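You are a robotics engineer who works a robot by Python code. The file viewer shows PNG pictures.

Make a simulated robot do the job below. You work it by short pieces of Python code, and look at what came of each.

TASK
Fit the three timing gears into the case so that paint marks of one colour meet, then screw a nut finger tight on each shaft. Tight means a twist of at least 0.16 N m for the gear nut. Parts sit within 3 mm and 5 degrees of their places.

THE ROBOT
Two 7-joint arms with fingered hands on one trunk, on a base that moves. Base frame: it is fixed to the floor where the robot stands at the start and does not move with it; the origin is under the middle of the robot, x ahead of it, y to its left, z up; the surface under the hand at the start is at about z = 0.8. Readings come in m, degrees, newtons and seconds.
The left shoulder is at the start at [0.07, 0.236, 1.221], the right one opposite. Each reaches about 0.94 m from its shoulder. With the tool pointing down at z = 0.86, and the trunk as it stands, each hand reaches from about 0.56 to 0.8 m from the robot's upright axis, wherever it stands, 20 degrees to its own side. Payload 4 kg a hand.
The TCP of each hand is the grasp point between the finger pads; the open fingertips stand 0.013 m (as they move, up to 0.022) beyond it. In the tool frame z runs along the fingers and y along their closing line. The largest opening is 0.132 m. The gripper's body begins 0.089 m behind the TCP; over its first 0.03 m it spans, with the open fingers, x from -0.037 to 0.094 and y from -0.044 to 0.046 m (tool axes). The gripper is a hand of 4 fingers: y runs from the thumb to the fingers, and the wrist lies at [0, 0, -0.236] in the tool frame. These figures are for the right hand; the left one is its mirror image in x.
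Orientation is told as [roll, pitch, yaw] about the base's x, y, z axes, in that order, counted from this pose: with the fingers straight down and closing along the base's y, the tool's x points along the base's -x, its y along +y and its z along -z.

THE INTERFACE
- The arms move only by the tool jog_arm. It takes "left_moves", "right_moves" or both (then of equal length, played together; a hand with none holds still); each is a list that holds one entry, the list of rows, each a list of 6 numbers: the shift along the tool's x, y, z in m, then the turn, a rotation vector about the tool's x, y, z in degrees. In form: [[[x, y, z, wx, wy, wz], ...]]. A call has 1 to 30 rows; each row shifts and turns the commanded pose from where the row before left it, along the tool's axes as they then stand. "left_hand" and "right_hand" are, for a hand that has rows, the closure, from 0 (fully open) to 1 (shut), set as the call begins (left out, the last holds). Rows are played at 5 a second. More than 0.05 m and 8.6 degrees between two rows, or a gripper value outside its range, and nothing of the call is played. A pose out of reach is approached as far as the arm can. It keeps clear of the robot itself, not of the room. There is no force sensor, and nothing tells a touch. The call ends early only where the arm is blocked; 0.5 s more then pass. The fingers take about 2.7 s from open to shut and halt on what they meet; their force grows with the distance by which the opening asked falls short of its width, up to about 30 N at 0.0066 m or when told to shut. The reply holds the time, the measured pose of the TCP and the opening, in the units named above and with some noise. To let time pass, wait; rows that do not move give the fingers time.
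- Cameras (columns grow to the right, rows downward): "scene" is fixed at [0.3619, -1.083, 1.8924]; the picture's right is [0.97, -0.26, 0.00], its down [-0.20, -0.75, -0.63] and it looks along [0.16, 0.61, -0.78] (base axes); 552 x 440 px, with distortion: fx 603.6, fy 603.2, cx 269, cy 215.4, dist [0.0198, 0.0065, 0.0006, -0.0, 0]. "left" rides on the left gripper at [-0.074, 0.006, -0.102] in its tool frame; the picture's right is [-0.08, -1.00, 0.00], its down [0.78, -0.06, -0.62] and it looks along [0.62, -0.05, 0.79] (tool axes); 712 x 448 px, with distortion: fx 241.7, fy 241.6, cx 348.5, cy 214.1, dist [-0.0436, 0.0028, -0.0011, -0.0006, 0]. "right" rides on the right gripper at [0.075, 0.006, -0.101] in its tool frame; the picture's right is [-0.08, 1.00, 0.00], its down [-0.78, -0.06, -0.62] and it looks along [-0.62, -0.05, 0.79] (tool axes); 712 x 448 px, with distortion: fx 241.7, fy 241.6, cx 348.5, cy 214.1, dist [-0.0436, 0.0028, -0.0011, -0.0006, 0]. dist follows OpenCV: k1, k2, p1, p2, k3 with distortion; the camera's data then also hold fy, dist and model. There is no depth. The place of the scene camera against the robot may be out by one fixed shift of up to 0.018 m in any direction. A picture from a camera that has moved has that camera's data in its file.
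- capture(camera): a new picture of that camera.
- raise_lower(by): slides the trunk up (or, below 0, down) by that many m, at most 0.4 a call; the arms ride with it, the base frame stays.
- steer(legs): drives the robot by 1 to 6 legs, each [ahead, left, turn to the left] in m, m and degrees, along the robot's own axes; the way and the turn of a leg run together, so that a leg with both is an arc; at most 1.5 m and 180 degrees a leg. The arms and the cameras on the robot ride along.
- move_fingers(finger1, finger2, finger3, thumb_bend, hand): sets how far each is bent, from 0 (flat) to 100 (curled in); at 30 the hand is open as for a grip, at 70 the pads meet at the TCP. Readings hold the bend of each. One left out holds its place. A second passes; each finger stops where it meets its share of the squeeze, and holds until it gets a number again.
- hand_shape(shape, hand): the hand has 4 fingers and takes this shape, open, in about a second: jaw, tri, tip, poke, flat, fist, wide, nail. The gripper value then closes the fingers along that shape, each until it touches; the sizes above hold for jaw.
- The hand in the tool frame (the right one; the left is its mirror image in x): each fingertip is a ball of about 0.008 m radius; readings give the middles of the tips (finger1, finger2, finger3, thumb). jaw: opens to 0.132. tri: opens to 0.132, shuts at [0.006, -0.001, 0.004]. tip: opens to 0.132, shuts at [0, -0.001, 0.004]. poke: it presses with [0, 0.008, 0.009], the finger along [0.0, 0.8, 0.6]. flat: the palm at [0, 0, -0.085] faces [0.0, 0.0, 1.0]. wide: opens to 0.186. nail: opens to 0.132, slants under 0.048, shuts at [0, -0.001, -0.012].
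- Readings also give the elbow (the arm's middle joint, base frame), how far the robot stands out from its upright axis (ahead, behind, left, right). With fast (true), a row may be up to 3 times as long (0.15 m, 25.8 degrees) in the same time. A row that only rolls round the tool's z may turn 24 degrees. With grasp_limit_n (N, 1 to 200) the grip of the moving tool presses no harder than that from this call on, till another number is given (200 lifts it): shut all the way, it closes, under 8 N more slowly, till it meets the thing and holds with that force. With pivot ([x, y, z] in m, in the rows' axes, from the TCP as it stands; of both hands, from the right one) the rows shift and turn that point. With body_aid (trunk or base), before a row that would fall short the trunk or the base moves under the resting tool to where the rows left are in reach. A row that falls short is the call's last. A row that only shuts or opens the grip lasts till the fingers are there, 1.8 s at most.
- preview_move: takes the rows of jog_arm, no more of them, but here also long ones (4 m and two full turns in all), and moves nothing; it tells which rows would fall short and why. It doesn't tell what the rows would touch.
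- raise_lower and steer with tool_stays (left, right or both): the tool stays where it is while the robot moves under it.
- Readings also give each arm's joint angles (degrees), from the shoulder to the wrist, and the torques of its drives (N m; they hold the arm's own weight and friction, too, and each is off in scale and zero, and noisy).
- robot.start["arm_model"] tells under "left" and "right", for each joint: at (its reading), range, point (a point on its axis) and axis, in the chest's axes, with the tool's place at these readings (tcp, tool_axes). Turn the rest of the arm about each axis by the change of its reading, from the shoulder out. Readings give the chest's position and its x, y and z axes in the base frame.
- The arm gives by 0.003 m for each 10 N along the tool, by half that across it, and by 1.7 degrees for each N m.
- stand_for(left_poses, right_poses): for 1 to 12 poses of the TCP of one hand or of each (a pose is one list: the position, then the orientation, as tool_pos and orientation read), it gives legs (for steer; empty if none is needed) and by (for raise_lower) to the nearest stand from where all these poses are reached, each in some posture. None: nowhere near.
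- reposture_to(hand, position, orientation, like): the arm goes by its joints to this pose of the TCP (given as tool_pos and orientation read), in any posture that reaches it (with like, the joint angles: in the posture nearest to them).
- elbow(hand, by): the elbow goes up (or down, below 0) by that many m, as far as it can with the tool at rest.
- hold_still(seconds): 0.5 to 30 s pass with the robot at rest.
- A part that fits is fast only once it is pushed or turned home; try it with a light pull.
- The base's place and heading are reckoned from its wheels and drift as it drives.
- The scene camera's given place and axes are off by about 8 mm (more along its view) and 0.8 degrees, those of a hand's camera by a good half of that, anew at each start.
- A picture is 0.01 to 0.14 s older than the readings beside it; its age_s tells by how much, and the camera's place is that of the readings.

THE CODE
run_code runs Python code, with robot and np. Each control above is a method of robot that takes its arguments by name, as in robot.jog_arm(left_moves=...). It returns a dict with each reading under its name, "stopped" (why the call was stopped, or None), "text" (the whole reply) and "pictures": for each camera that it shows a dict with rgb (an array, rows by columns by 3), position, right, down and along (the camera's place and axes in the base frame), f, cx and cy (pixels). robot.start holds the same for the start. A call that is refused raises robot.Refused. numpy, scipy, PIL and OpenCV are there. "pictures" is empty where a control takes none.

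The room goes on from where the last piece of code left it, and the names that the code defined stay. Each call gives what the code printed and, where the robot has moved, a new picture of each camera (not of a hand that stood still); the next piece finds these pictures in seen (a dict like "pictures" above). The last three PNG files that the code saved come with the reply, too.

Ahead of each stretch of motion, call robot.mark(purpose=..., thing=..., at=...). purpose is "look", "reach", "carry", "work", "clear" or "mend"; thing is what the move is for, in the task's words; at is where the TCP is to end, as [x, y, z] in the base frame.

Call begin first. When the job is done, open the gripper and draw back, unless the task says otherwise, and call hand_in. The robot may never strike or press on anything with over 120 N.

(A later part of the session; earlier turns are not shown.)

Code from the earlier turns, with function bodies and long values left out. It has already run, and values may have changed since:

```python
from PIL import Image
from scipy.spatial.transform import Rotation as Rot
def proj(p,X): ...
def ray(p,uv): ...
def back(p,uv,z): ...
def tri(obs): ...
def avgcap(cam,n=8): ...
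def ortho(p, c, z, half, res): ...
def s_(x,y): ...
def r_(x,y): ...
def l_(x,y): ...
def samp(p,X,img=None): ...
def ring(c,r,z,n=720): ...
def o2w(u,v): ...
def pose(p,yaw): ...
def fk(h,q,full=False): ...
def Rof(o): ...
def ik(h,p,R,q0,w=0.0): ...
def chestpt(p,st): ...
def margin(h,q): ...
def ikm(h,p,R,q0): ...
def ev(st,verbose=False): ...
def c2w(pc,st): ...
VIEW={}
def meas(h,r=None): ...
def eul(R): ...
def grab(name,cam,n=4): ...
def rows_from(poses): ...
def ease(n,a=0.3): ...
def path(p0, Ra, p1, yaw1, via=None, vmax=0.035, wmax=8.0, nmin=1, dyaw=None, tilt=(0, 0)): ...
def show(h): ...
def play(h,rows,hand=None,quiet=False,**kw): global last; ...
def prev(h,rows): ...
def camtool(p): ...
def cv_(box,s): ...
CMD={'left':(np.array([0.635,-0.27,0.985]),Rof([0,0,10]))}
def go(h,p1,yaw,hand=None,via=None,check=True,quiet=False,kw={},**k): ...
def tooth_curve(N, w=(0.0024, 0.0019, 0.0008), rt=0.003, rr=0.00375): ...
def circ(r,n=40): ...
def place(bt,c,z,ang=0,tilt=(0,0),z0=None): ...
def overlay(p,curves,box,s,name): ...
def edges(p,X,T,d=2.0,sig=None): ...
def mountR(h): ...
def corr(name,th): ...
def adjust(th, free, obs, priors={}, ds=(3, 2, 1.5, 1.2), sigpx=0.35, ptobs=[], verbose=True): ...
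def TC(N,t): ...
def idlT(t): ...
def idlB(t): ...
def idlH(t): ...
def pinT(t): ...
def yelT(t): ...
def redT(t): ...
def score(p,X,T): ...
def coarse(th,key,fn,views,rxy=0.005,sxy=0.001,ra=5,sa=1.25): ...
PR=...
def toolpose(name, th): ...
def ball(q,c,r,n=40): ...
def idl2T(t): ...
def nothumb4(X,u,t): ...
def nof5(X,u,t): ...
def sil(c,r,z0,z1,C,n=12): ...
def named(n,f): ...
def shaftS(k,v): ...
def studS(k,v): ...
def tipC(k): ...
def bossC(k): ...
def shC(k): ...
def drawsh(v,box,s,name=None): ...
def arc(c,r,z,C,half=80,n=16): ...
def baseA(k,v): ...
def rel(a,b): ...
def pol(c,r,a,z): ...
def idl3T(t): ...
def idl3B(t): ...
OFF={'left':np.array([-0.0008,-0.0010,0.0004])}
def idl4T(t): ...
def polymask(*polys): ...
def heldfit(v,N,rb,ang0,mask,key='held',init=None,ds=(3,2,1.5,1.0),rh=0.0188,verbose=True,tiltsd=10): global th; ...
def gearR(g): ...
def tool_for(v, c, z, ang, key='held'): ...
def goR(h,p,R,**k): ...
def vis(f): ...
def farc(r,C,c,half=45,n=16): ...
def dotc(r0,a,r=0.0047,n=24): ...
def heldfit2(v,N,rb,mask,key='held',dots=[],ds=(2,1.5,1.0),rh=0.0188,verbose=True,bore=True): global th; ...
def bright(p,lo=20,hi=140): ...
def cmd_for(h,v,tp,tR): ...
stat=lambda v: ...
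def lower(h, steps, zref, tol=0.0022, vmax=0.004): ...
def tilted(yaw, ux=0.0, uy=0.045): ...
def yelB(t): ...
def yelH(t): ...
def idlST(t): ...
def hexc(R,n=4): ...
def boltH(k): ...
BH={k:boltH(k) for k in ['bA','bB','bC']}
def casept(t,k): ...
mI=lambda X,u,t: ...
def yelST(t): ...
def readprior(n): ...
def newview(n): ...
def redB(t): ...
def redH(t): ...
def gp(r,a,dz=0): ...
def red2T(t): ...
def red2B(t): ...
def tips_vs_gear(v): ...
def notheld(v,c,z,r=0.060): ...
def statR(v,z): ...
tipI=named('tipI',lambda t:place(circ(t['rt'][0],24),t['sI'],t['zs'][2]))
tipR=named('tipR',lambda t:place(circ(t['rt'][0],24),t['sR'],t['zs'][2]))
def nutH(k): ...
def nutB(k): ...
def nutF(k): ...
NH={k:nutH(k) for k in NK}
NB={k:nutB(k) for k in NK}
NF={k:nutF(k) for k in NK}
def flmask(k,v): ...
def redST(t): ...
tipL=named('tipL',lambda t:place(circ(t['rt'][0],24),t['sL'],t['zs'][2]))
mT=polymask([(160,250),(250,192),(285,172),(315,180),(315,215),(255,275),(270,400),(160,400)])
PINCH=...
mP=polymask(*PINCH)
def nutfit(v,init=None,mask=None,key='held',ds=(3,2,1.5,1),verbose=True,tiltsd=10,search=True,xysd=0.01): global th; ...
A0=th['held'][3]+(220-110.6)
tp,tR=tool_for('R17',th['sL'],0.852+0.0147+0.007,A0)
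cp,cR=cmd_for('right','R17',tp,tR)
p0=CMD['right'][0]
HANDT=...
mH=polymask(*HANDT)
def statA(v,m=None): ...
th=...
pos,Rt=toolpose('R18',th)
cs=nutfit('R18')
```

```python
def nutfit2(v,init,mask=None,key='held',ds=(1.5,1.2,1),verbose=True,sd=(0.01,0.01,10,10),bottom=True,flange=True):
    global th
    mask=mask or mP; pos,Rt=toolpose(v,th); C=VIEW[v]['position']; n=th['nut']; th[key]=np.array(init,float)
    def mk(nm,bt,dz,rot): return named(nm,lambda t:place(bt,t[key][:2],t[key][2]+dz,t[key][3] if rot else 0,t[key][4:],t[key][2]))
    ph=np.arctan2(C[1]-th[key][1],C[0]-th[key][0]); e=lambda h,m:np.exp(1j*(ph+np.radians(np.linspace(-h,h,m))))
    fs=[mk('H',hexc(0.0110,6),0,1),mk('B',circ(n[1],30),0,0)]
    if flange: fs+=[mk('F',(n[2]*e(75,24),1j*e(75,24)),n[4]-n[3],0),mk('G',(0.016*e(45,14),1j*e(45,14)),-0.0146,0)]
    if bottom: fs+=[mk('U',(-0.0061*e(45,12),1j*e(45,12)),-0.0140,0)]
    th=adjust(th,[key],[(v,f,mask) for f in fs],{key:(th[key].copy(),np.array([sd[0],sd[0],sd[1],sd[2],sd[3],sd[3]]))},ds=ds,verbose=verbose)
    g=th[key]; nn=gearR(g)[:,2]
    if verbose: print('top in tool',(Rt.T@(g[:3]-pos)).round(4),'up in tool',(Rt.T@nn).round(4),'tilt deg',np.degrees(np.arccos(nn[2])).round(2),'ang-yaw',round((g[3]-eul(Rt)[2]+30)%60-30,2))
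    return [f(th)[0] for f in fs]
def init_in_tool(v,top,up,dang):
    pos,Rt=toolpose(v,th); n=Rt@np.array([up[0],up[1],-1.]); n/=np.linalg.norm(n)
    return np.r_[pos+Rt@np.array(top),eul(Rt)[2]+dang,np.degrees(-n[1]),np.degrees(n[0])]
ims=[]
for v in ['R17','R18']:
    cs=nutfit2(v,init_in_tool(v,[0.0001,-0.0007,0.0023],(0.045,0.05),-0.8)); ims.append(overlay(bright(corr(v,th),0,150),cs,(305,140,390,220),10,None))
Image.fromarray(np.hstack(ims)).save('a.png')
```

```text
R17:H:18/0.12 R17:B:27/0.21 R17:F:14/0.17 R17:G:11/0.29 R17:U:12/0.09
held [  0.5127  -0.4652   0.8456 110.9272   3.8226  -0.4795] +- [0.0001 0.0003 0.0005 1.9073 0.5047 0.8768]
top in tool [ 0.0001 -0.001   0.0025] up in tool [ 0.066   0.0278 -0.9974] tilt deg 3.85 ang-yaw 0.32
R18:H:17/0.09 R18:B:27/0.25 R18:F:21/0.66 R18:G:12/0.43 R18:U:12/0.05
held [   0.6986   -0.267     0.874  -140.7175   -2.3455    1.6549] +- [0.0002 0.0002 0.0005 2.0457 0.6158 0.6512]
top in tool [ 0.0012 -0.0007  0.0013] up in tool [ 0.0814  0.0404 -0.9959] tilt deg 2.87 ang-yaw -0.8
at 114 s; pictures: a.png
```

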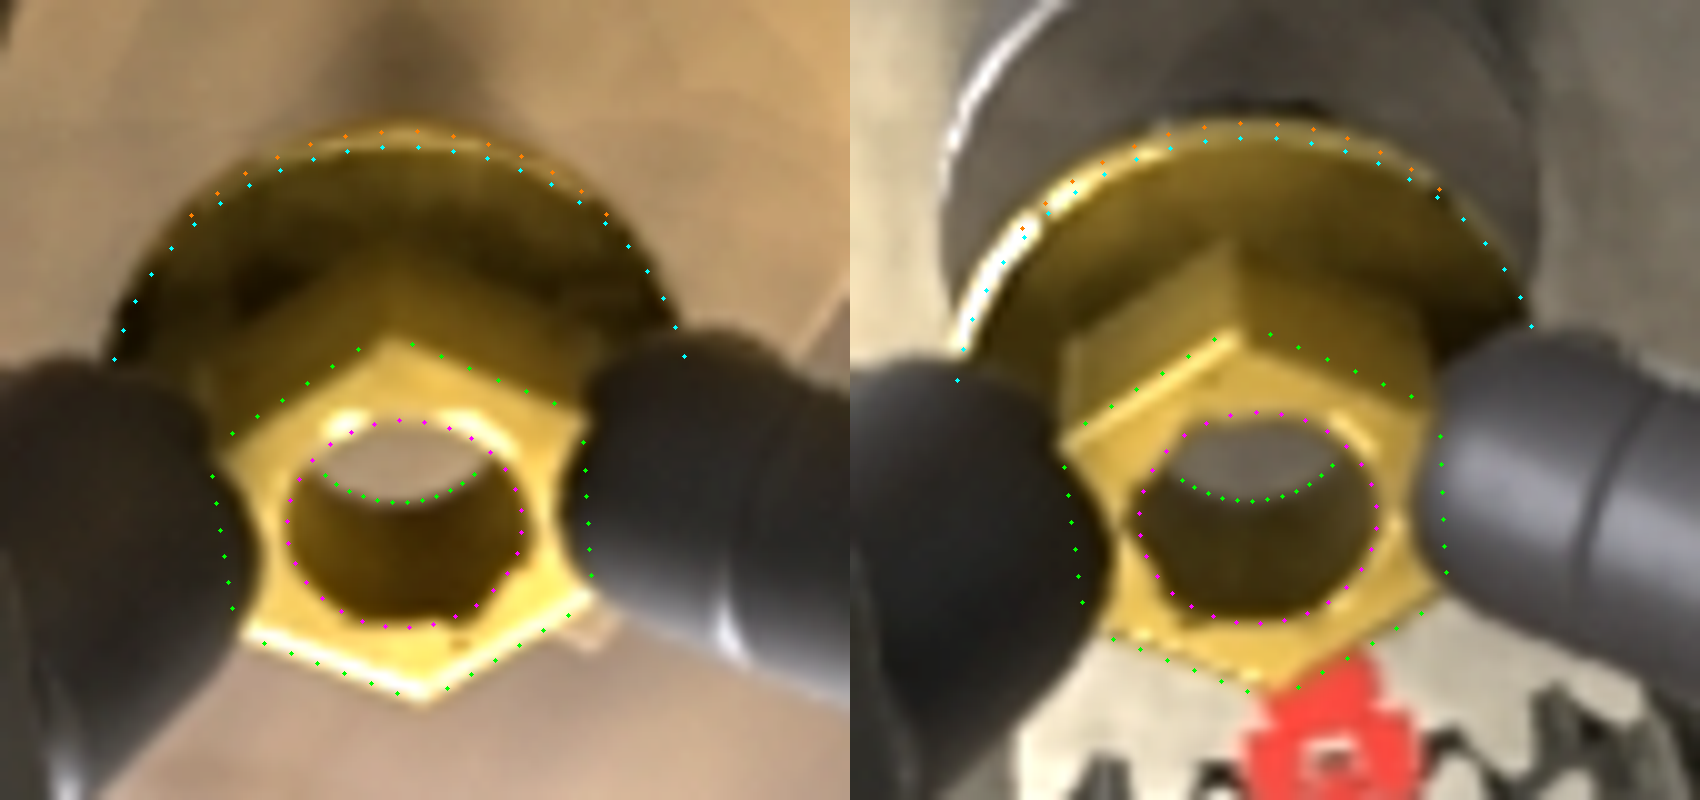

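```python
th['nm']=np.array([0.0108,0.0061,0.0162,-0.0116,0.0163,-0.0146,0.0061,-0.0140])
def nutcurves(key,C,c0,getg,parts='HBG'):
    ph=np.arctan2(C[1]-c0[1],C[0]-c0[0]); e=lambda h,m:np.exp(1j*(ph+np.radians(np.linspace(-h,h,m))))
    def mk(nm,btf,dzf,rot):
        def f(t): g=getg(t); return place(btf(t['nm']),g[:2],g[2]+dzf(t['nm']),g[3] if rot else 0,g[4:],g[2])
        return named(nm,f)
    D={'H':mk('H',lambda n:hexc(n[0],6),lambda n:0,1),'B':mk('B',lambda n:circ(n[1],30),lambda n:0,0),
       'G':mk('G',lambda n:(n[4]*e(80,30),1j*e(80,30)),lambda n:n[5],0),'U':mk('U',lambda n:(-n[6]*e(45,12),1j*e(45,12)),lambda n:n[7],0)}
    return [D[c] for c in parts]
ob=[]
for v,ks in [('R15',['n1']),('R14',['n1']),('R17',['n2'])]:
    for k in ks: ob+=[(v,f) for f in nutcurves(k,VIEW[v]['position'],th[k],lambda t,k=k:np.r_[t[k][:2],t['nut'][3],t[k][2],0,0])]
th['nm'][4]=0.0166
th=adjust(th,['nm','n1'],ob,{'nm':(th['nm'].copy(),0.002)},ds=(1.2,1,0.8))
ims=[overlay(bright(corr(v,th),0,150),[o[1](th)[0] for o in ob if o[0]==v],box,10,None) for v,box in [('R15',(305,140,390,220)),('R14',(305,120,390,200))]]
def nutfit3(v,init,mask=None,key='held',ds=(1.5,1.2,1),verbose=True,sd=(0.01,0.01,10,10),parts='HBG'):
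    global th
    mask=mask or mP; pos,Rt=toolpose(v,th); th[key]=np.array(init,float)
    fs=nutcurves(key,VIEW[v]['position'],th[key],lambda t:t[key],parts)
    th=adjust(th,[key],[(v,f,mask) for f in fs],{key:(th[key].copy(),np.array([sd[0],sd[0],sd[1],sd[2],sd[3],sd[3]]))},ds=ds,verbose=verbose)
    g=th[key]; nn=gearR(g)[:,2]
    if verbose: print('top in tool',(Rt.T@(g[:3]-pos)).round(4),'up in tool',(Rt.T@nn).round(4),'tilt deg',np.degrees(np.arccos(nn[2])).round(2),'ang-yaw',round((g[3]-eul(Rt)[2]+30)%60-30,2))
    return [f(th)[0] for f in fs]
im2=[]
for v in ['R17','R18']:
    cs=nutfit3(v,init_in_tool(v,[0.0004,-0.0008,0.0021],(0.01,0.04),-0.5),sd=(0.01,0.0004,10,10)); im2.append(overlay(bright(corr(v,th),0,150),cs,(305,140,390,220),10,None))
Image.fromarray(np.vstack([np.hstack(ims),np.hstack(im2)])).save('a.png')
```

```text
R15:H:31/0.36 R15:B:28/0.13 R15:G:27/0.17 R14:H:28/0.46 R14:B:30/0.14 R14:G:26/0.26 R17:H:35/0.15 R17:B:25/0.27 R17:G:23/0.22
nm [ 0.0108  0.0062  0.0162 -0.0116  0.0168 -0.0132  0.0061 -0.014 ] +- [0.0001 0.     0.002  0.002  0.0001 0.0004 0.002  0.002 ]
n1 [ 0.5123 -0.4657 -8.5385] +- [0.0001 0.0001 1.4387]
R17:H:24/0.09 R17:B:30/0.28 R17:G:23/0.30
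held [  0.5125  -0.4653   0.8459 109.93     4.4383  -2.3559] +- [0.0001 0.0002 0.0003 1.6834 0.6935 0.8758]
top in tool [ 0.     -0.0008  0.0023] up in tool [ 0.0645  0.0622 -0.996 ] tilt deg 5.02 ang-yaw -0.68
R18:H:20/0.31 R18:B:27/0.29 R18:G:24/0.16
held [   0.6981   -0.2674    0.873  -148.7935   -1.9968    0.3799] +- [0.0002 0.0002 0.0003 2.3615 0.8765 0.9199]
top in tool [ 0.0005 -0.0008  0.0022] up in tool [ 0.0605  0.0308 -0.9977] tilt deg 2.03 ang-yaw -8.87
at 114 s; pictures: a.png
```

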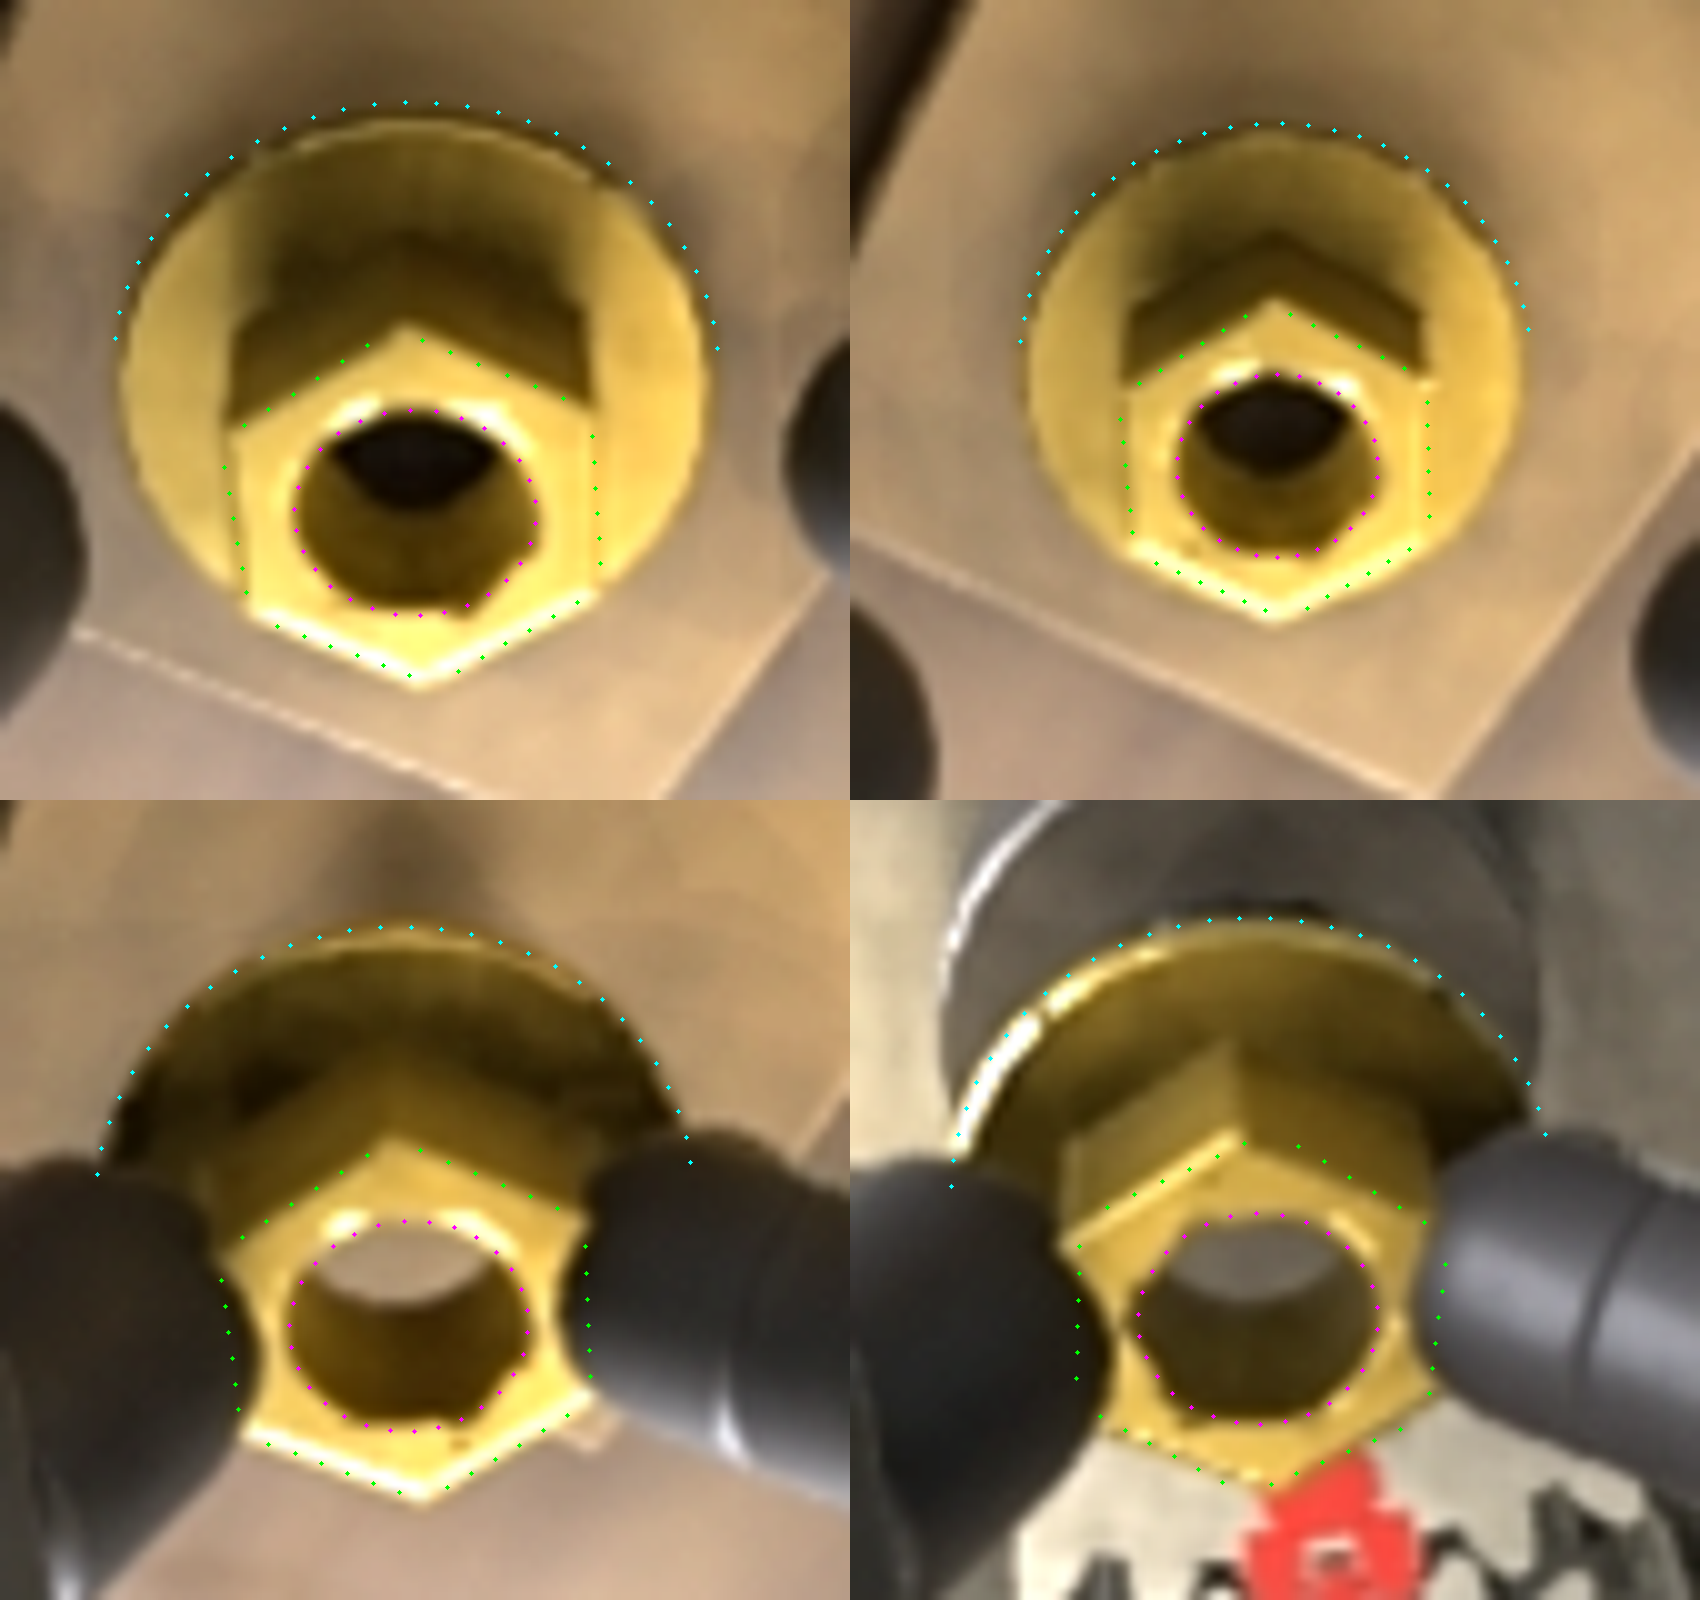

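```python
BOT=np.array([-0.0004,-0.0014,0.0168])
def botw(v): pos,Rt=toolpose(v,th); return pos+Rt@BOT
b=botw('R18'); print(b)
d=np.r_[th['sL'],0.8532]-b; p0,Rc=CMD['right']
goR('right',p0+d,Rc,via=[p0+d*[1,1,0.3]],vmax=0.003)
def look(v,obsf=None,ds=(3,2,1.5,1),verbose=False):
    global th
    grab(v,'right'); newview(v)
    th=adjust(th,['v_'+v],(obsf or statA)(v),PR,ds=ds,verbose=verbose); pos,Rt=toolpose(v,th); print(v,'tool',pos.round(4),eul(Rt).round(2),'v',th['v_'+v].round(4)); return pos,Rt
look('R19',verbose=True); print(botw('R19'),th['sL'])
cs=nutfit3('R19',init_in_tool('R19',[0.0004,-0.0008,0.0021],(0.04,0.04),-0.5),sd=(0.01,0.0004,2,10))
overlay(bright(corr('R19',th),0,150),cs,(290,120,410,220),9,'a.png')
```

```text
[ 0.69788289 -0.26780751  0.85838425]
t=114.7 stop=None pos=[0.7016, -0.2677, 0.8708] ori=[3.0, 2.0, -140.0] w=0.0166 bend=[27.0, 67.0, 26.0, 64.0]
   q=[109.9, -12.0, -129.1, 73.5, -52.6, 26.4, -144.3] tau=[20.47, 3.89, 3.7, -4.4, -0.06, -0.12, 0.0]
   tips=[[0.0232, 0.0779, 0.0041], [0.0001, 0.0143, 0.0053], [-0.0235, 0.0781, 0.0043], [-0.0006, -0.018, 0.003]] chest=[0.1363, -0.2146, 1.2128]
rows 2
R19:idlST:252/0.12 R19:yelST:121/0.15 R19:redST:258/0.11 R19:pinT:176/0.15 R19:tipI:19/0.64 R19:tipR:0/0.00 R19:bA:0/0.00 R19:bB:24/0.09 R19:bC:20/0.13
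v_R19 [-0.0016  0.0004 -0.0011  0.0811 -0.0608  0.0834] +- [0.0001 0.0001 0.0001 0.039  0.0372 0.0179]
R19 tool [ 0.7007 -0.2682  0.8705] [   3.05    1.92 -139.95] v [-0.0016  0.0004 -0.0011  0.0811 -0.0608  0.0834]
[ 0.70054459 -0.26775323  0.85363053] [ 0.69941982 -0.26724636]
R19:H:23/0.33 R19:B:28/0.47 R19:G:25/0.14
held [   0.7006   -0.2671    0.8687 -139.806    -3.4186   -1.5436] +- [0.0002 0.0002 0.0003 1.5537 0.9941 0.8704]
top in tool [ 0.0006 -0.0011  0.0018] up in tool [ 0.0512 -0.0099 -0.9986] tilt deg 3.75 ang-yaw 0.14
at 115 s; pictures: scene, right, a.png
```

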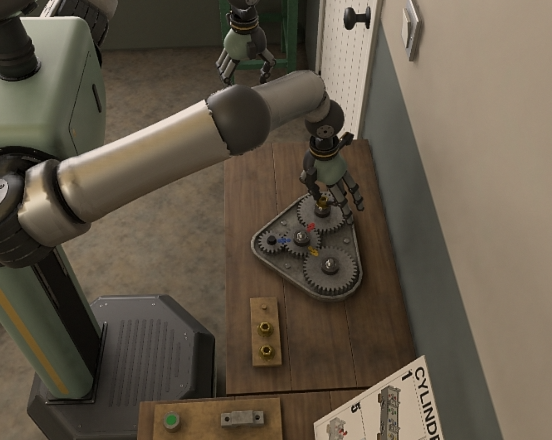

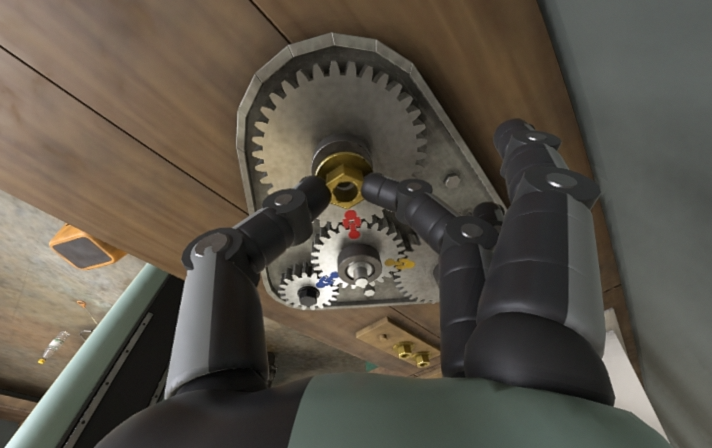

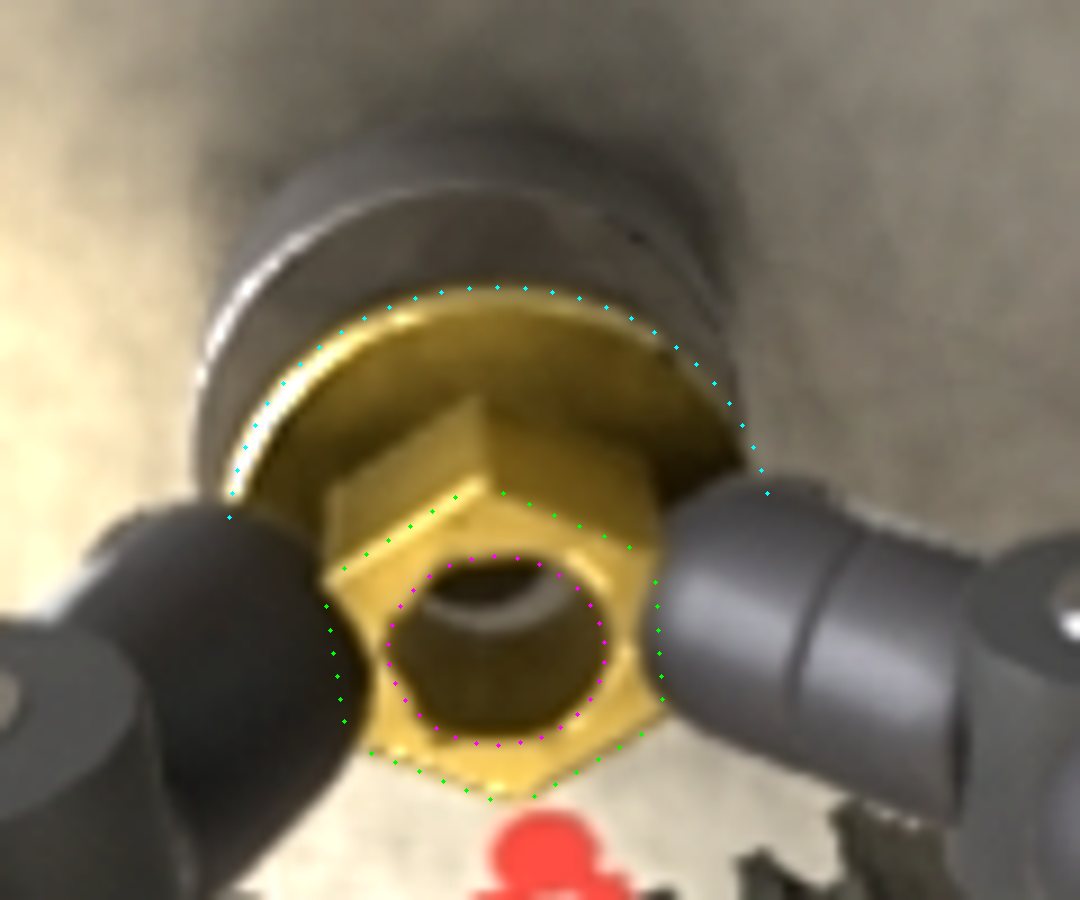

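```python
d=np.r_[th['sL']-botw('R19')[:2],-0.0040]; p0,Rc=CMD['right']
goR('right',p0+d,Rc,via=[p0+d*[1,1,0],p0+d*[1,1,0.1]],vmax=0.0015)
look('R20'); print(botw('R20'),th['sL'])
cs=nutfit3('R20',init_in_tool('R20',[0.0004,-0.0008,0.0021],(0.04,0.04),-0.5),sd=(0.01,0.001,2,10))
overlay(bright(corr('R20',th),0,150),cs,(290,120,410,220),9,'a.png')
```

```text
t=115.8 stop=None pos=[0.7003, -0.2681, 0.867] ori=[3.0, 2.0, -140.0] w=0.0166 bend=[27.0, 67.0, 26.0, 64.0]
   q=[109.5, -12.1, -129.2, 73.6, -52.4, 26.0, -144.1] tau=[20.31, 4.27, 4.06, -4.17, -0.06, -0.29, 0.04]
   tips=[[0.0232, 0.0779, 0.0041], [0.0001, 0.0143, 0.0053], [-0.0235, 0.0781, 0.0043], [-0.0006, -0.018, 0.003]] chest=[0.1363, -0.2146, 1.2128]
rows 5
R20 tool [ 0.6996 -0.2676  0.8668] [   3.05    1.93 -139.95] v [-0.0014 -0.0014 -0.0006 -0.0151 -0.0676  0.0105]
[ 0.69942224 -0.26715254  0.849906  ] [ 0.69941982 -0.26724636]
R20:H:21/0.17 R20:B:28/0.59 R20:G:23/0.17
held [   0.6997   -0.2664    0.8654 -140.0888   -2.9956   -0.9621] +- [0.0002 0.0002 0.0004 1.5043 1.0045 0.8569]
top in tool [ 0.0008 -0.001   0.0013] up in tool [ 0.0543  0.0023 -0.9985] tilt deg 3.15 ang-yaw -0.14
at 116 s; pictures: scene, right, a.png
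```

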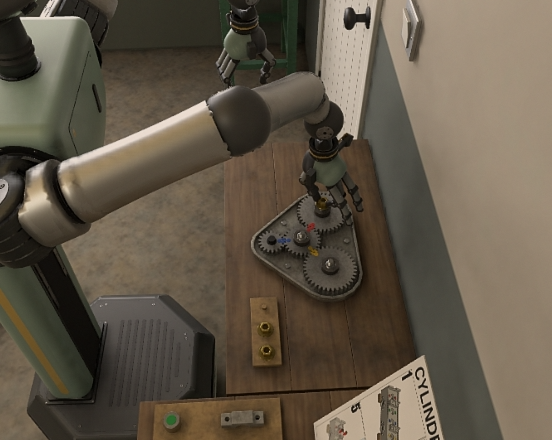

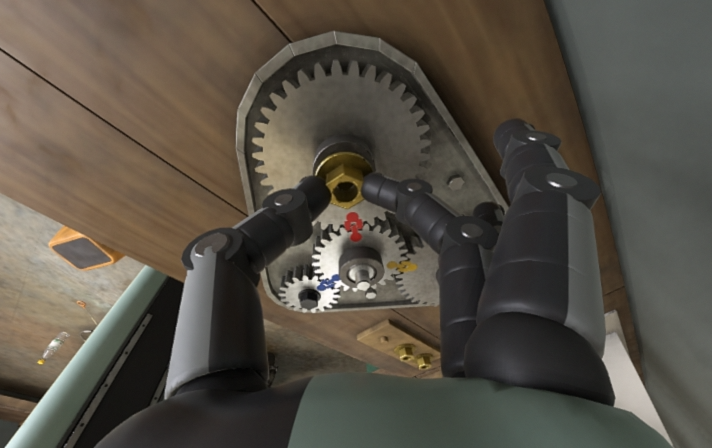

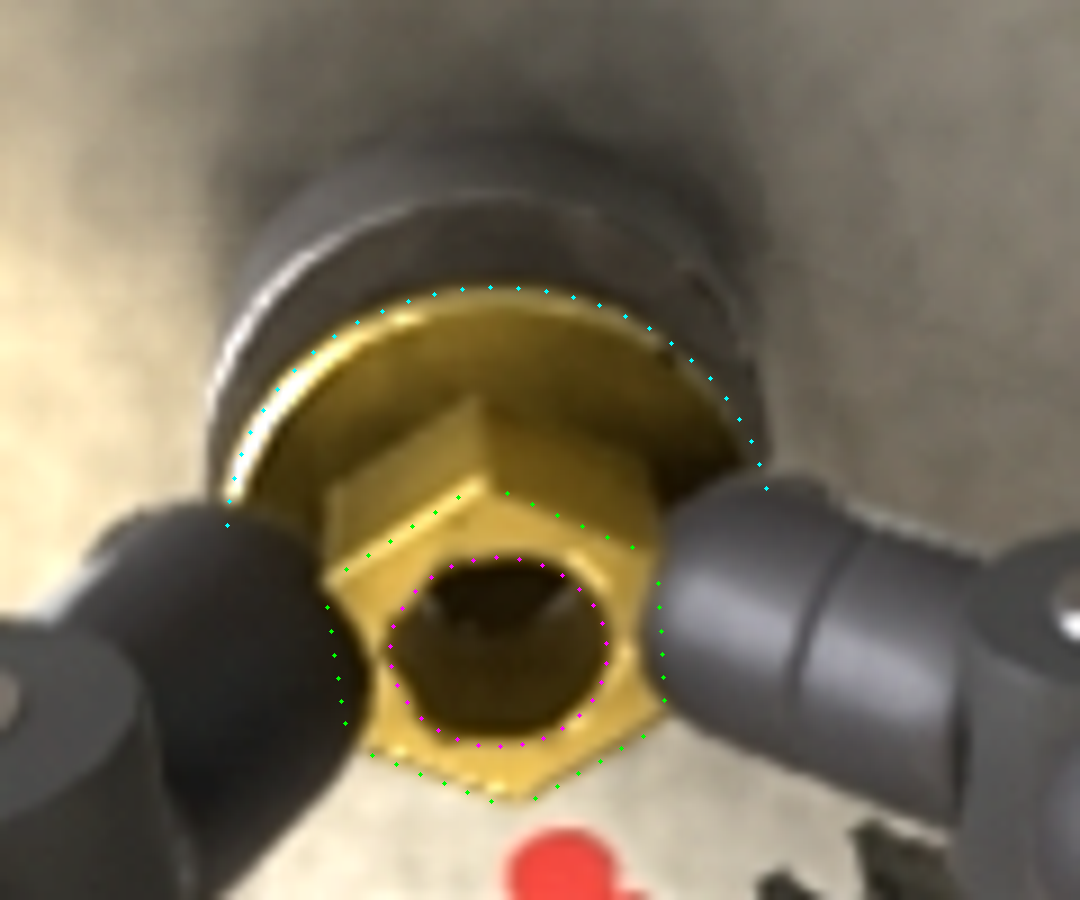

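```python
p0,Rc=CMD['right']
goR('right',p0+[0,0,-0.002],Rc,vmax=0.001)
look('R21'); print(botw('R21'),CMD['right'][0])
cs=nutfit3('R21',init_in_tool('R21',[0.0004,-0.0008,0.0021],(0.04,0.04),-0.5),sd=(0.01,0.001,2,10))
overlay(bright(corr('R21',th),0,150),cs,(290,120,410,220),9,'a.png')
```

```text
t=116.6 stop=None pos=[0.7001, -0.2672, 0.8641] ori=[3.2, 1.8, -139.9] w=0.0166 bend=[27.0, 66.0, 26.0, 64.0]
   q=[109.3, -12.3, -129.3, 73.4, -52.3, 25.9, -144.1] tau=[20.56, 4.84, 4.16, -4.24, 0.2, -0.29, -0.04]
   tips=[[0.0232, 0.0779, 0.0041], [0.0001, 0.0143, 0.0053], [-0.0235, 0.0781, 0.0043], [-0.0006, -0.018, 0.003]] chest=[0.1362, -0.2148, 1.2127]
rows 3
R21 tool [ 0.6997 -0.2675  0.8648] [   3.12    1.85 -139.95] v [-0.0007 -0.0001 -0.0005 -0.0589  0.0141  0.0474]
[ 0.69952708 -0.26703052  0.84790178] [ 0.70013751 -0.26674974  0.86507844]
R21:H:22/0.44 R21:B:27/0.29 R21:G:24/0.08
held [   0.6995   -0.267     0.8622 -140.0029   -2.5643    2.1853] +- [0.0002 0.0002 0.0005 1.5849 0.887  0.8185]
top in tool [ 0.0001 -0.0007  0.0025] up in tool [ 0.0901  0.0445 -0.9949] tilt deg 3.37 ang-yaw -0.06
at 117 s; pictures: scene, a.png
```

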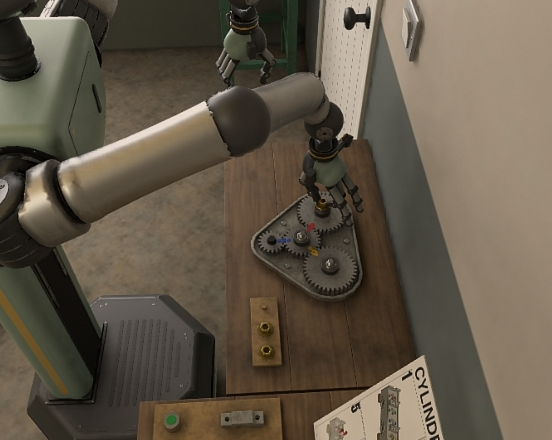

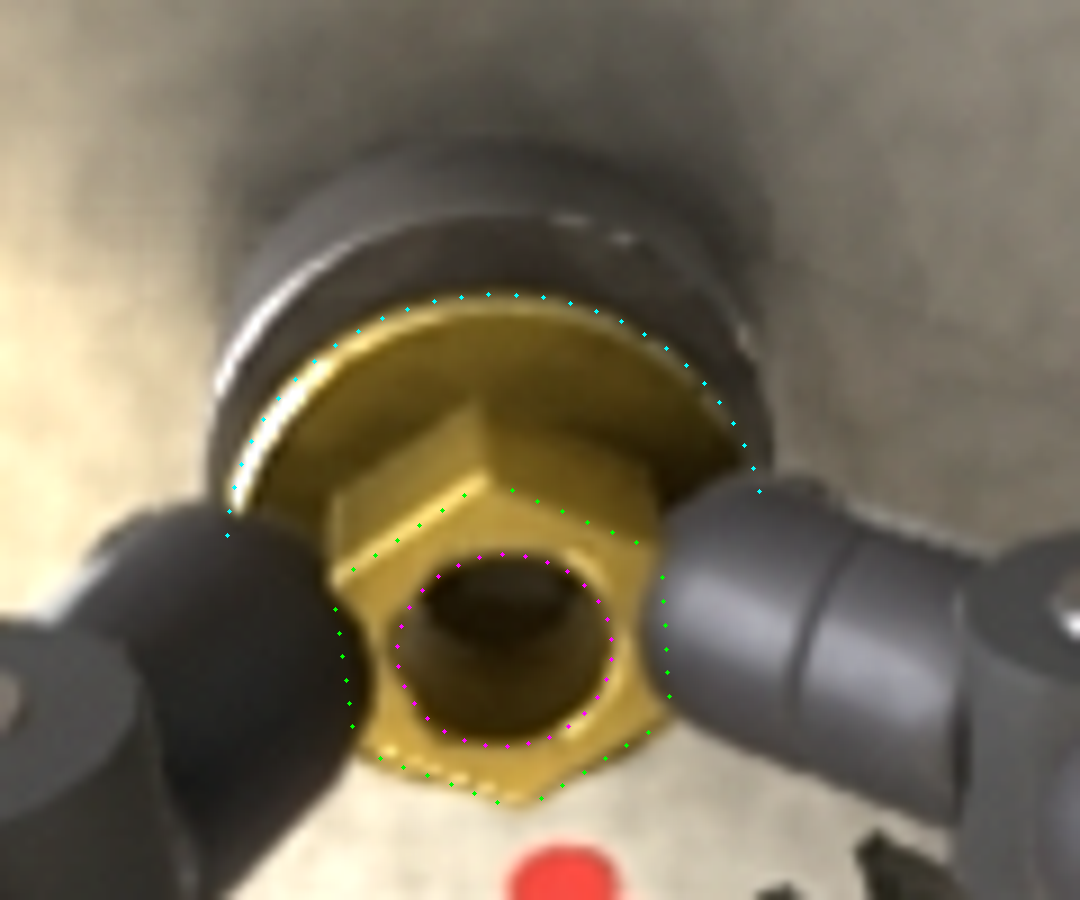

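```python
p0,Rc=CMD['right']
goR('right',p0+[0,0,-0.0015],Rc,vmax=0.001)
look('R22'); print(botw('R22'),CMD['right'][0])
cs=nutfit3('R22',init_in_tool('R22',[0.0004,-0.0008,0.0021],(0.04,0.04),-0.5),sd=(0.01,0.001,2,10))
overlay(bright(corr('R22',th),0,150),cs,(290,120,410,220),9,'a.png')
```

```text
t=117.1 stop=None pos=[0.6995, -0.2673, 0.864] ori=[3.0, 1.8, -140.0] w=0.0165 bend=[27.0, 66.0, 26.0, 64.0]
   q=[109.1, -12.2, -129.4, 73.5, -52.3, 25.7, -144.1] tau=[22.07, 5.04, 4.85, -4.38, 0.29, -0.65, 0.04]
   tips=[[0.0232, 0.0779, 0.0041], [0.0001, 0.0143, 0.0053], [-0.0235, 0.0781, 0.0043], [-0.0006, -0.018, 0.003]] chest=[0.1362, -0.2148, 1.2127]
rows 2
R22 tool [ 0.6991 -0.2681  0.8628] [   3.05    1.85 -139.95] v [ 0.0002 -0.0005 -0.0013  0.038  -0.1145  0.0922]
[ 0.69883661 -0.26762763  0.84598886] [ 0.70013751 -0.26674974  0.86357844]
R22:H:23/0.22 R22:B:29/0.41 R22:G:24/0.18
held [   0.6987   -0.2671    0.861  -139.7605   -4.4142    0.1516] +- [0.0002 0.0002 0.0005 1.5033 0.9817 0.907 ]
top in tool [ 0.0004 -0.0011  0.0018] up in tool [ 0.0837 -0.0042 -0.9965] tilt deg 4.42 ang-yaw 0.19
at 117 s; pictures: scene, a.png
```

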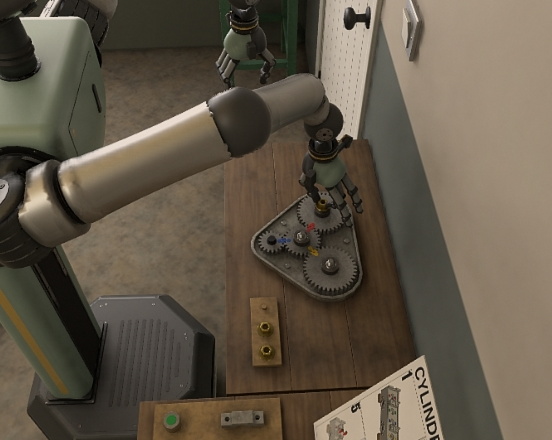

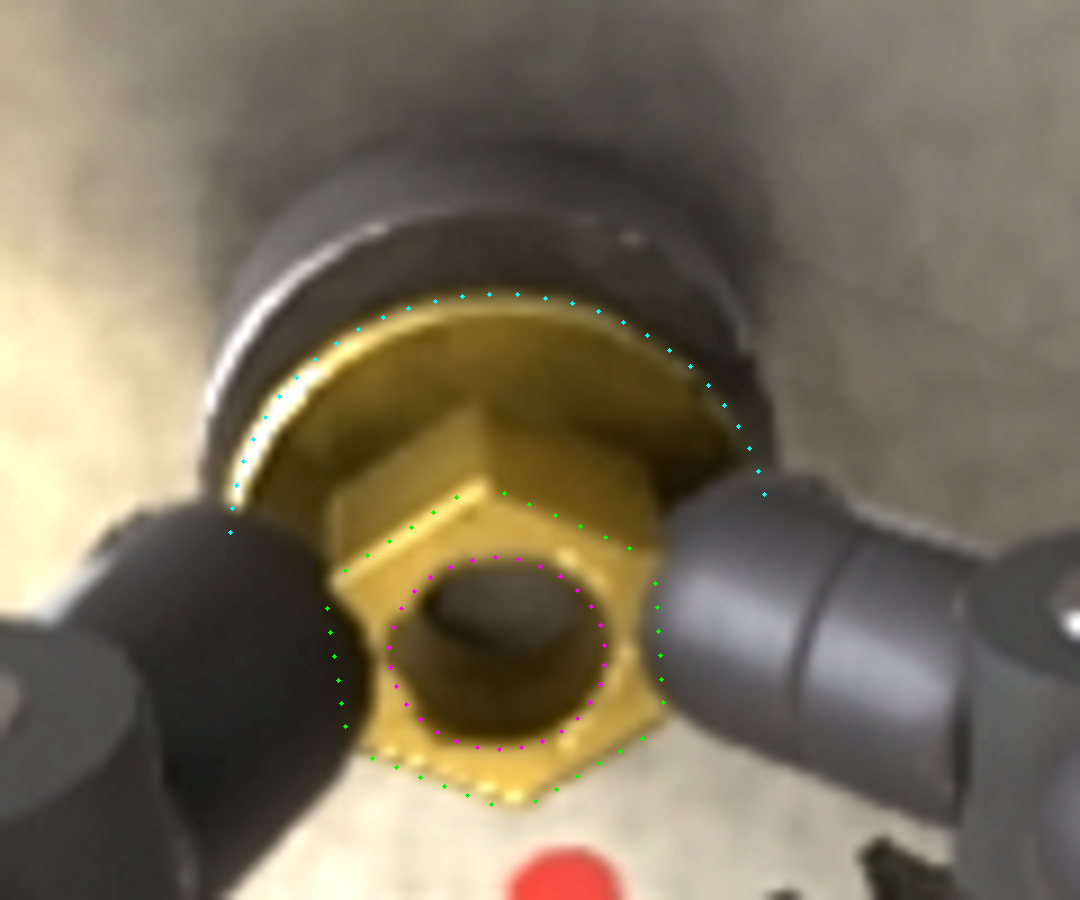

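```python
p0,Rc=CMD['right']
goR('right',p0+[0.0002,0.0002,-0.0022],Rc,vmax=0.001)
look('R23'); print(botw('R23'),CMD['right'][0])
cs=nutfit3('R23',init_in_tool('R23',[0.0004,-0.0008,0.0021],(0.04,0.04),-0.5),sd=(0.01,0.001,2,10))
overlay(bright(corr('R23',th),0,150),cs,(290,120,410,220),9,'a.png')
```

```text
t=117.9 stop=None pos=[0.6998, -0.2674, 0.8636] ori=[3.1, 1.9, -140.0] w=0.0168 bend=[27.0, 67.0, 26.0, 64.0]
   q=[109.0, -12.3, -129.5, 73.2, -52.2, 25.8, -144.2] tau=[19.44, 4.46, 3.83, -4.67, 0.45, -1.09, -0.07]
   tips=[[0.0232, 0.0779, 0.0041], [0.0001, 0.0143, 0.0053], [-0.0235, 0.0781, 0.0043], [-0.0006, -0.018, 0.003]] chest=[0.1362, -0.2163, 1.2141]
rows 3
R23 tool [ 0.6993 -0.2681  0.8626] [   3.14    1.87 -139.97] v [ 0.0001 -0.0004 -0.001   0.0217 -0.1132  0.088 ]
[ 0.69911226 -0.26767598  0.84578077] [ 0.70033751 -0.26654974  0.86137844]
R23:H:22/0.35 R23:B:30/0.38 R23:G:24/0.16
held [   0.699    -0.2671    0.8613 -140.381    -3.8532    0.9477] +- [0.0002 0.0002 0.0004 1.5514 0.9209 0.9912]
top in tool [ 0.0004 -0.0011  0.0013] up in tool [ 0.0883  0.0137 -0.996 ] tilt deg 3.97 ang-yaw -0.41
at 118 s; pictures: scene, a.png
```

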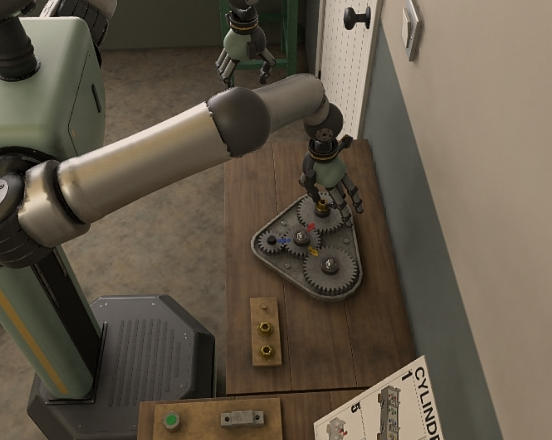

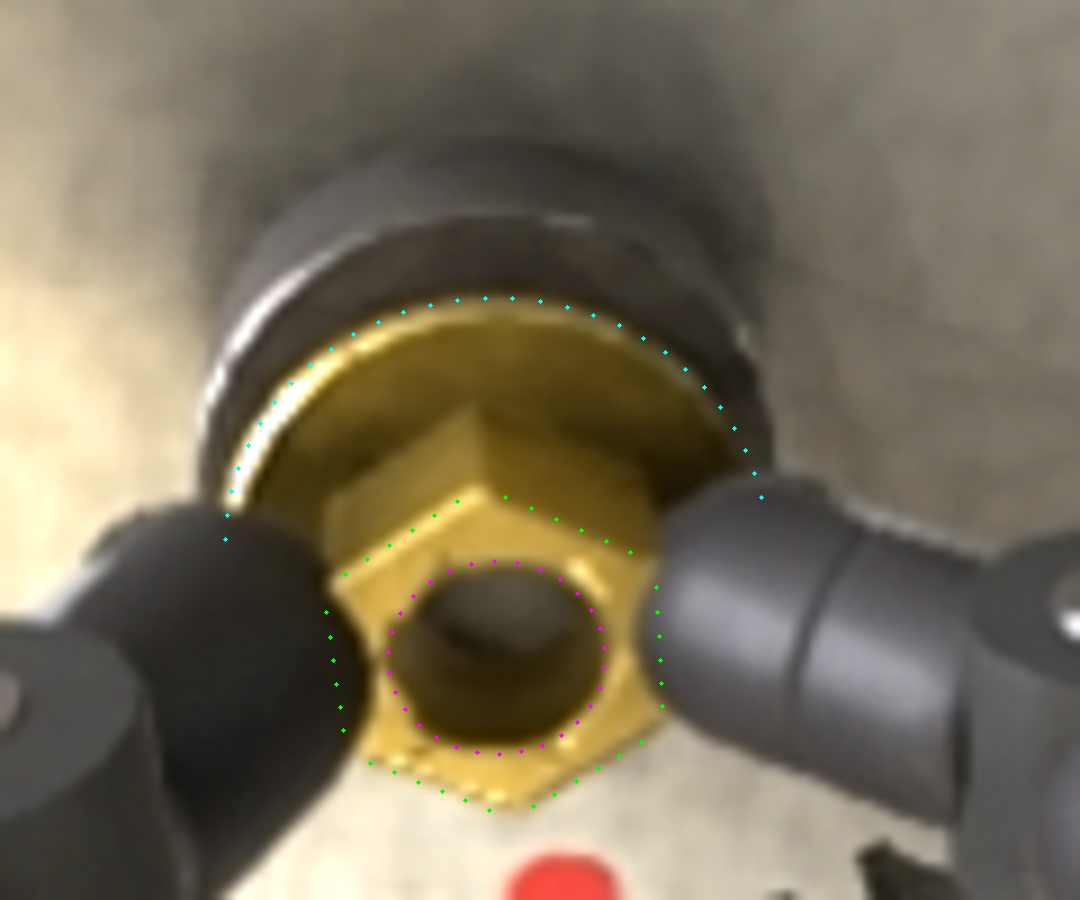

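```python
OFF['right']=np.array([-0.0006,-0.0007,-0.0005])
PITCH=0.00175
def screw_poses(h,c,dyaw,step,dz,ease_a=0.15):
    p0,R0_=CMD[h]; a0=p0+OFF[h]; c3=np.r_[c[:2],0]
    for n in range(1,60):
        s=ease(n,ease_a) if n>3 else np.linspace(0,1,n+1)
        if np.diff(s).max()*abs(dyaw)<=step: break
    out=[]
    for x in s:
        Z=Rot.from_euler('z',dyaw*x,degrees=True).as_matrix()
        out.append((c3+Z@(a0-c3)+[0,0,dz*x]-OFF[h],Z@R0_))
    return out
def screw(h,c,dyaw,step,dz,hand=None,**kw):
    P_=screw_poses(h,c,dyaw,step,dz); rows=rows_from(P_); play(h,rows,hand=hand,**kw); CMD[h]=P_[-1]; print('rows',len(rows))
robot.mark(purpose='work',thing='nut',at=[0.699,-0.267,0.857])
print(CMD['right'][0]+OFF['right']-np.r_[th['sL'],0])
screw('right',th['sL'],-85,8.4,-0.0002)
look('R24'); print(CMD['right'][0])
cs=nutfit3('R24',init_in_tool('R24',[0.0004,-0.0008,0.0016],(0.04,0.04),-0.5),sd=(0.01,0.001,3,10))
overlay(bright(corr('R24',th),0,150),cs,(290,120,410,220),9,'a.png')
```

```text
[ 0.00031768 -0.00000339  0.86087844]
t=120.6 stop=None pos=[0.6999, -0.2669, 0.8635] ori=[3.4, 2.0, 135.4] w=0.0168 bend=[27.0, 66.0, 26.0, 65.0]
   q=[97.5, -13.6, -115.1, 57.2, -74.6, 19.1, -77.1] tau=[20.37, 1.54, 4.28, -3.27, 0.43, -0.61, 0.05]
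   tips=[[0.0232, 0.0779, 0.0041], [0.0008, 0.0151, 0.0057], [-0.0235, 0.0781, 0.0043], [0.0, -0.0172, 0.0024]] chest=[0.135, -0.2147, 1.2186]
rows 12
R24 tool [ 0.6998 -0.267   0.8624] [  3.23   1.98 135.59] v [ 0.0007  0.0009 -0.0012 -0.0208 -0.1169  0.2157]
[ 0.70004414 -0.26686312  0.86117844]
R24:H:17/0.40 R24:B:15/0.33 R24:G:13/0.22
held [  0.7006  -0.2663   0.8608 136.3175  -0.5231   4.3269] +- [0.0003 0.0003 0.0006 2.2731 0.9775 2.2243]
top in tool [ 0.0001 -0.0012  0.0015] up in tool [ 0.0819 -0.0032 -0.9966] tilt deg 4.36 ang-yaw 0.73
at 121 s; pictures: scene, right, a.png
```

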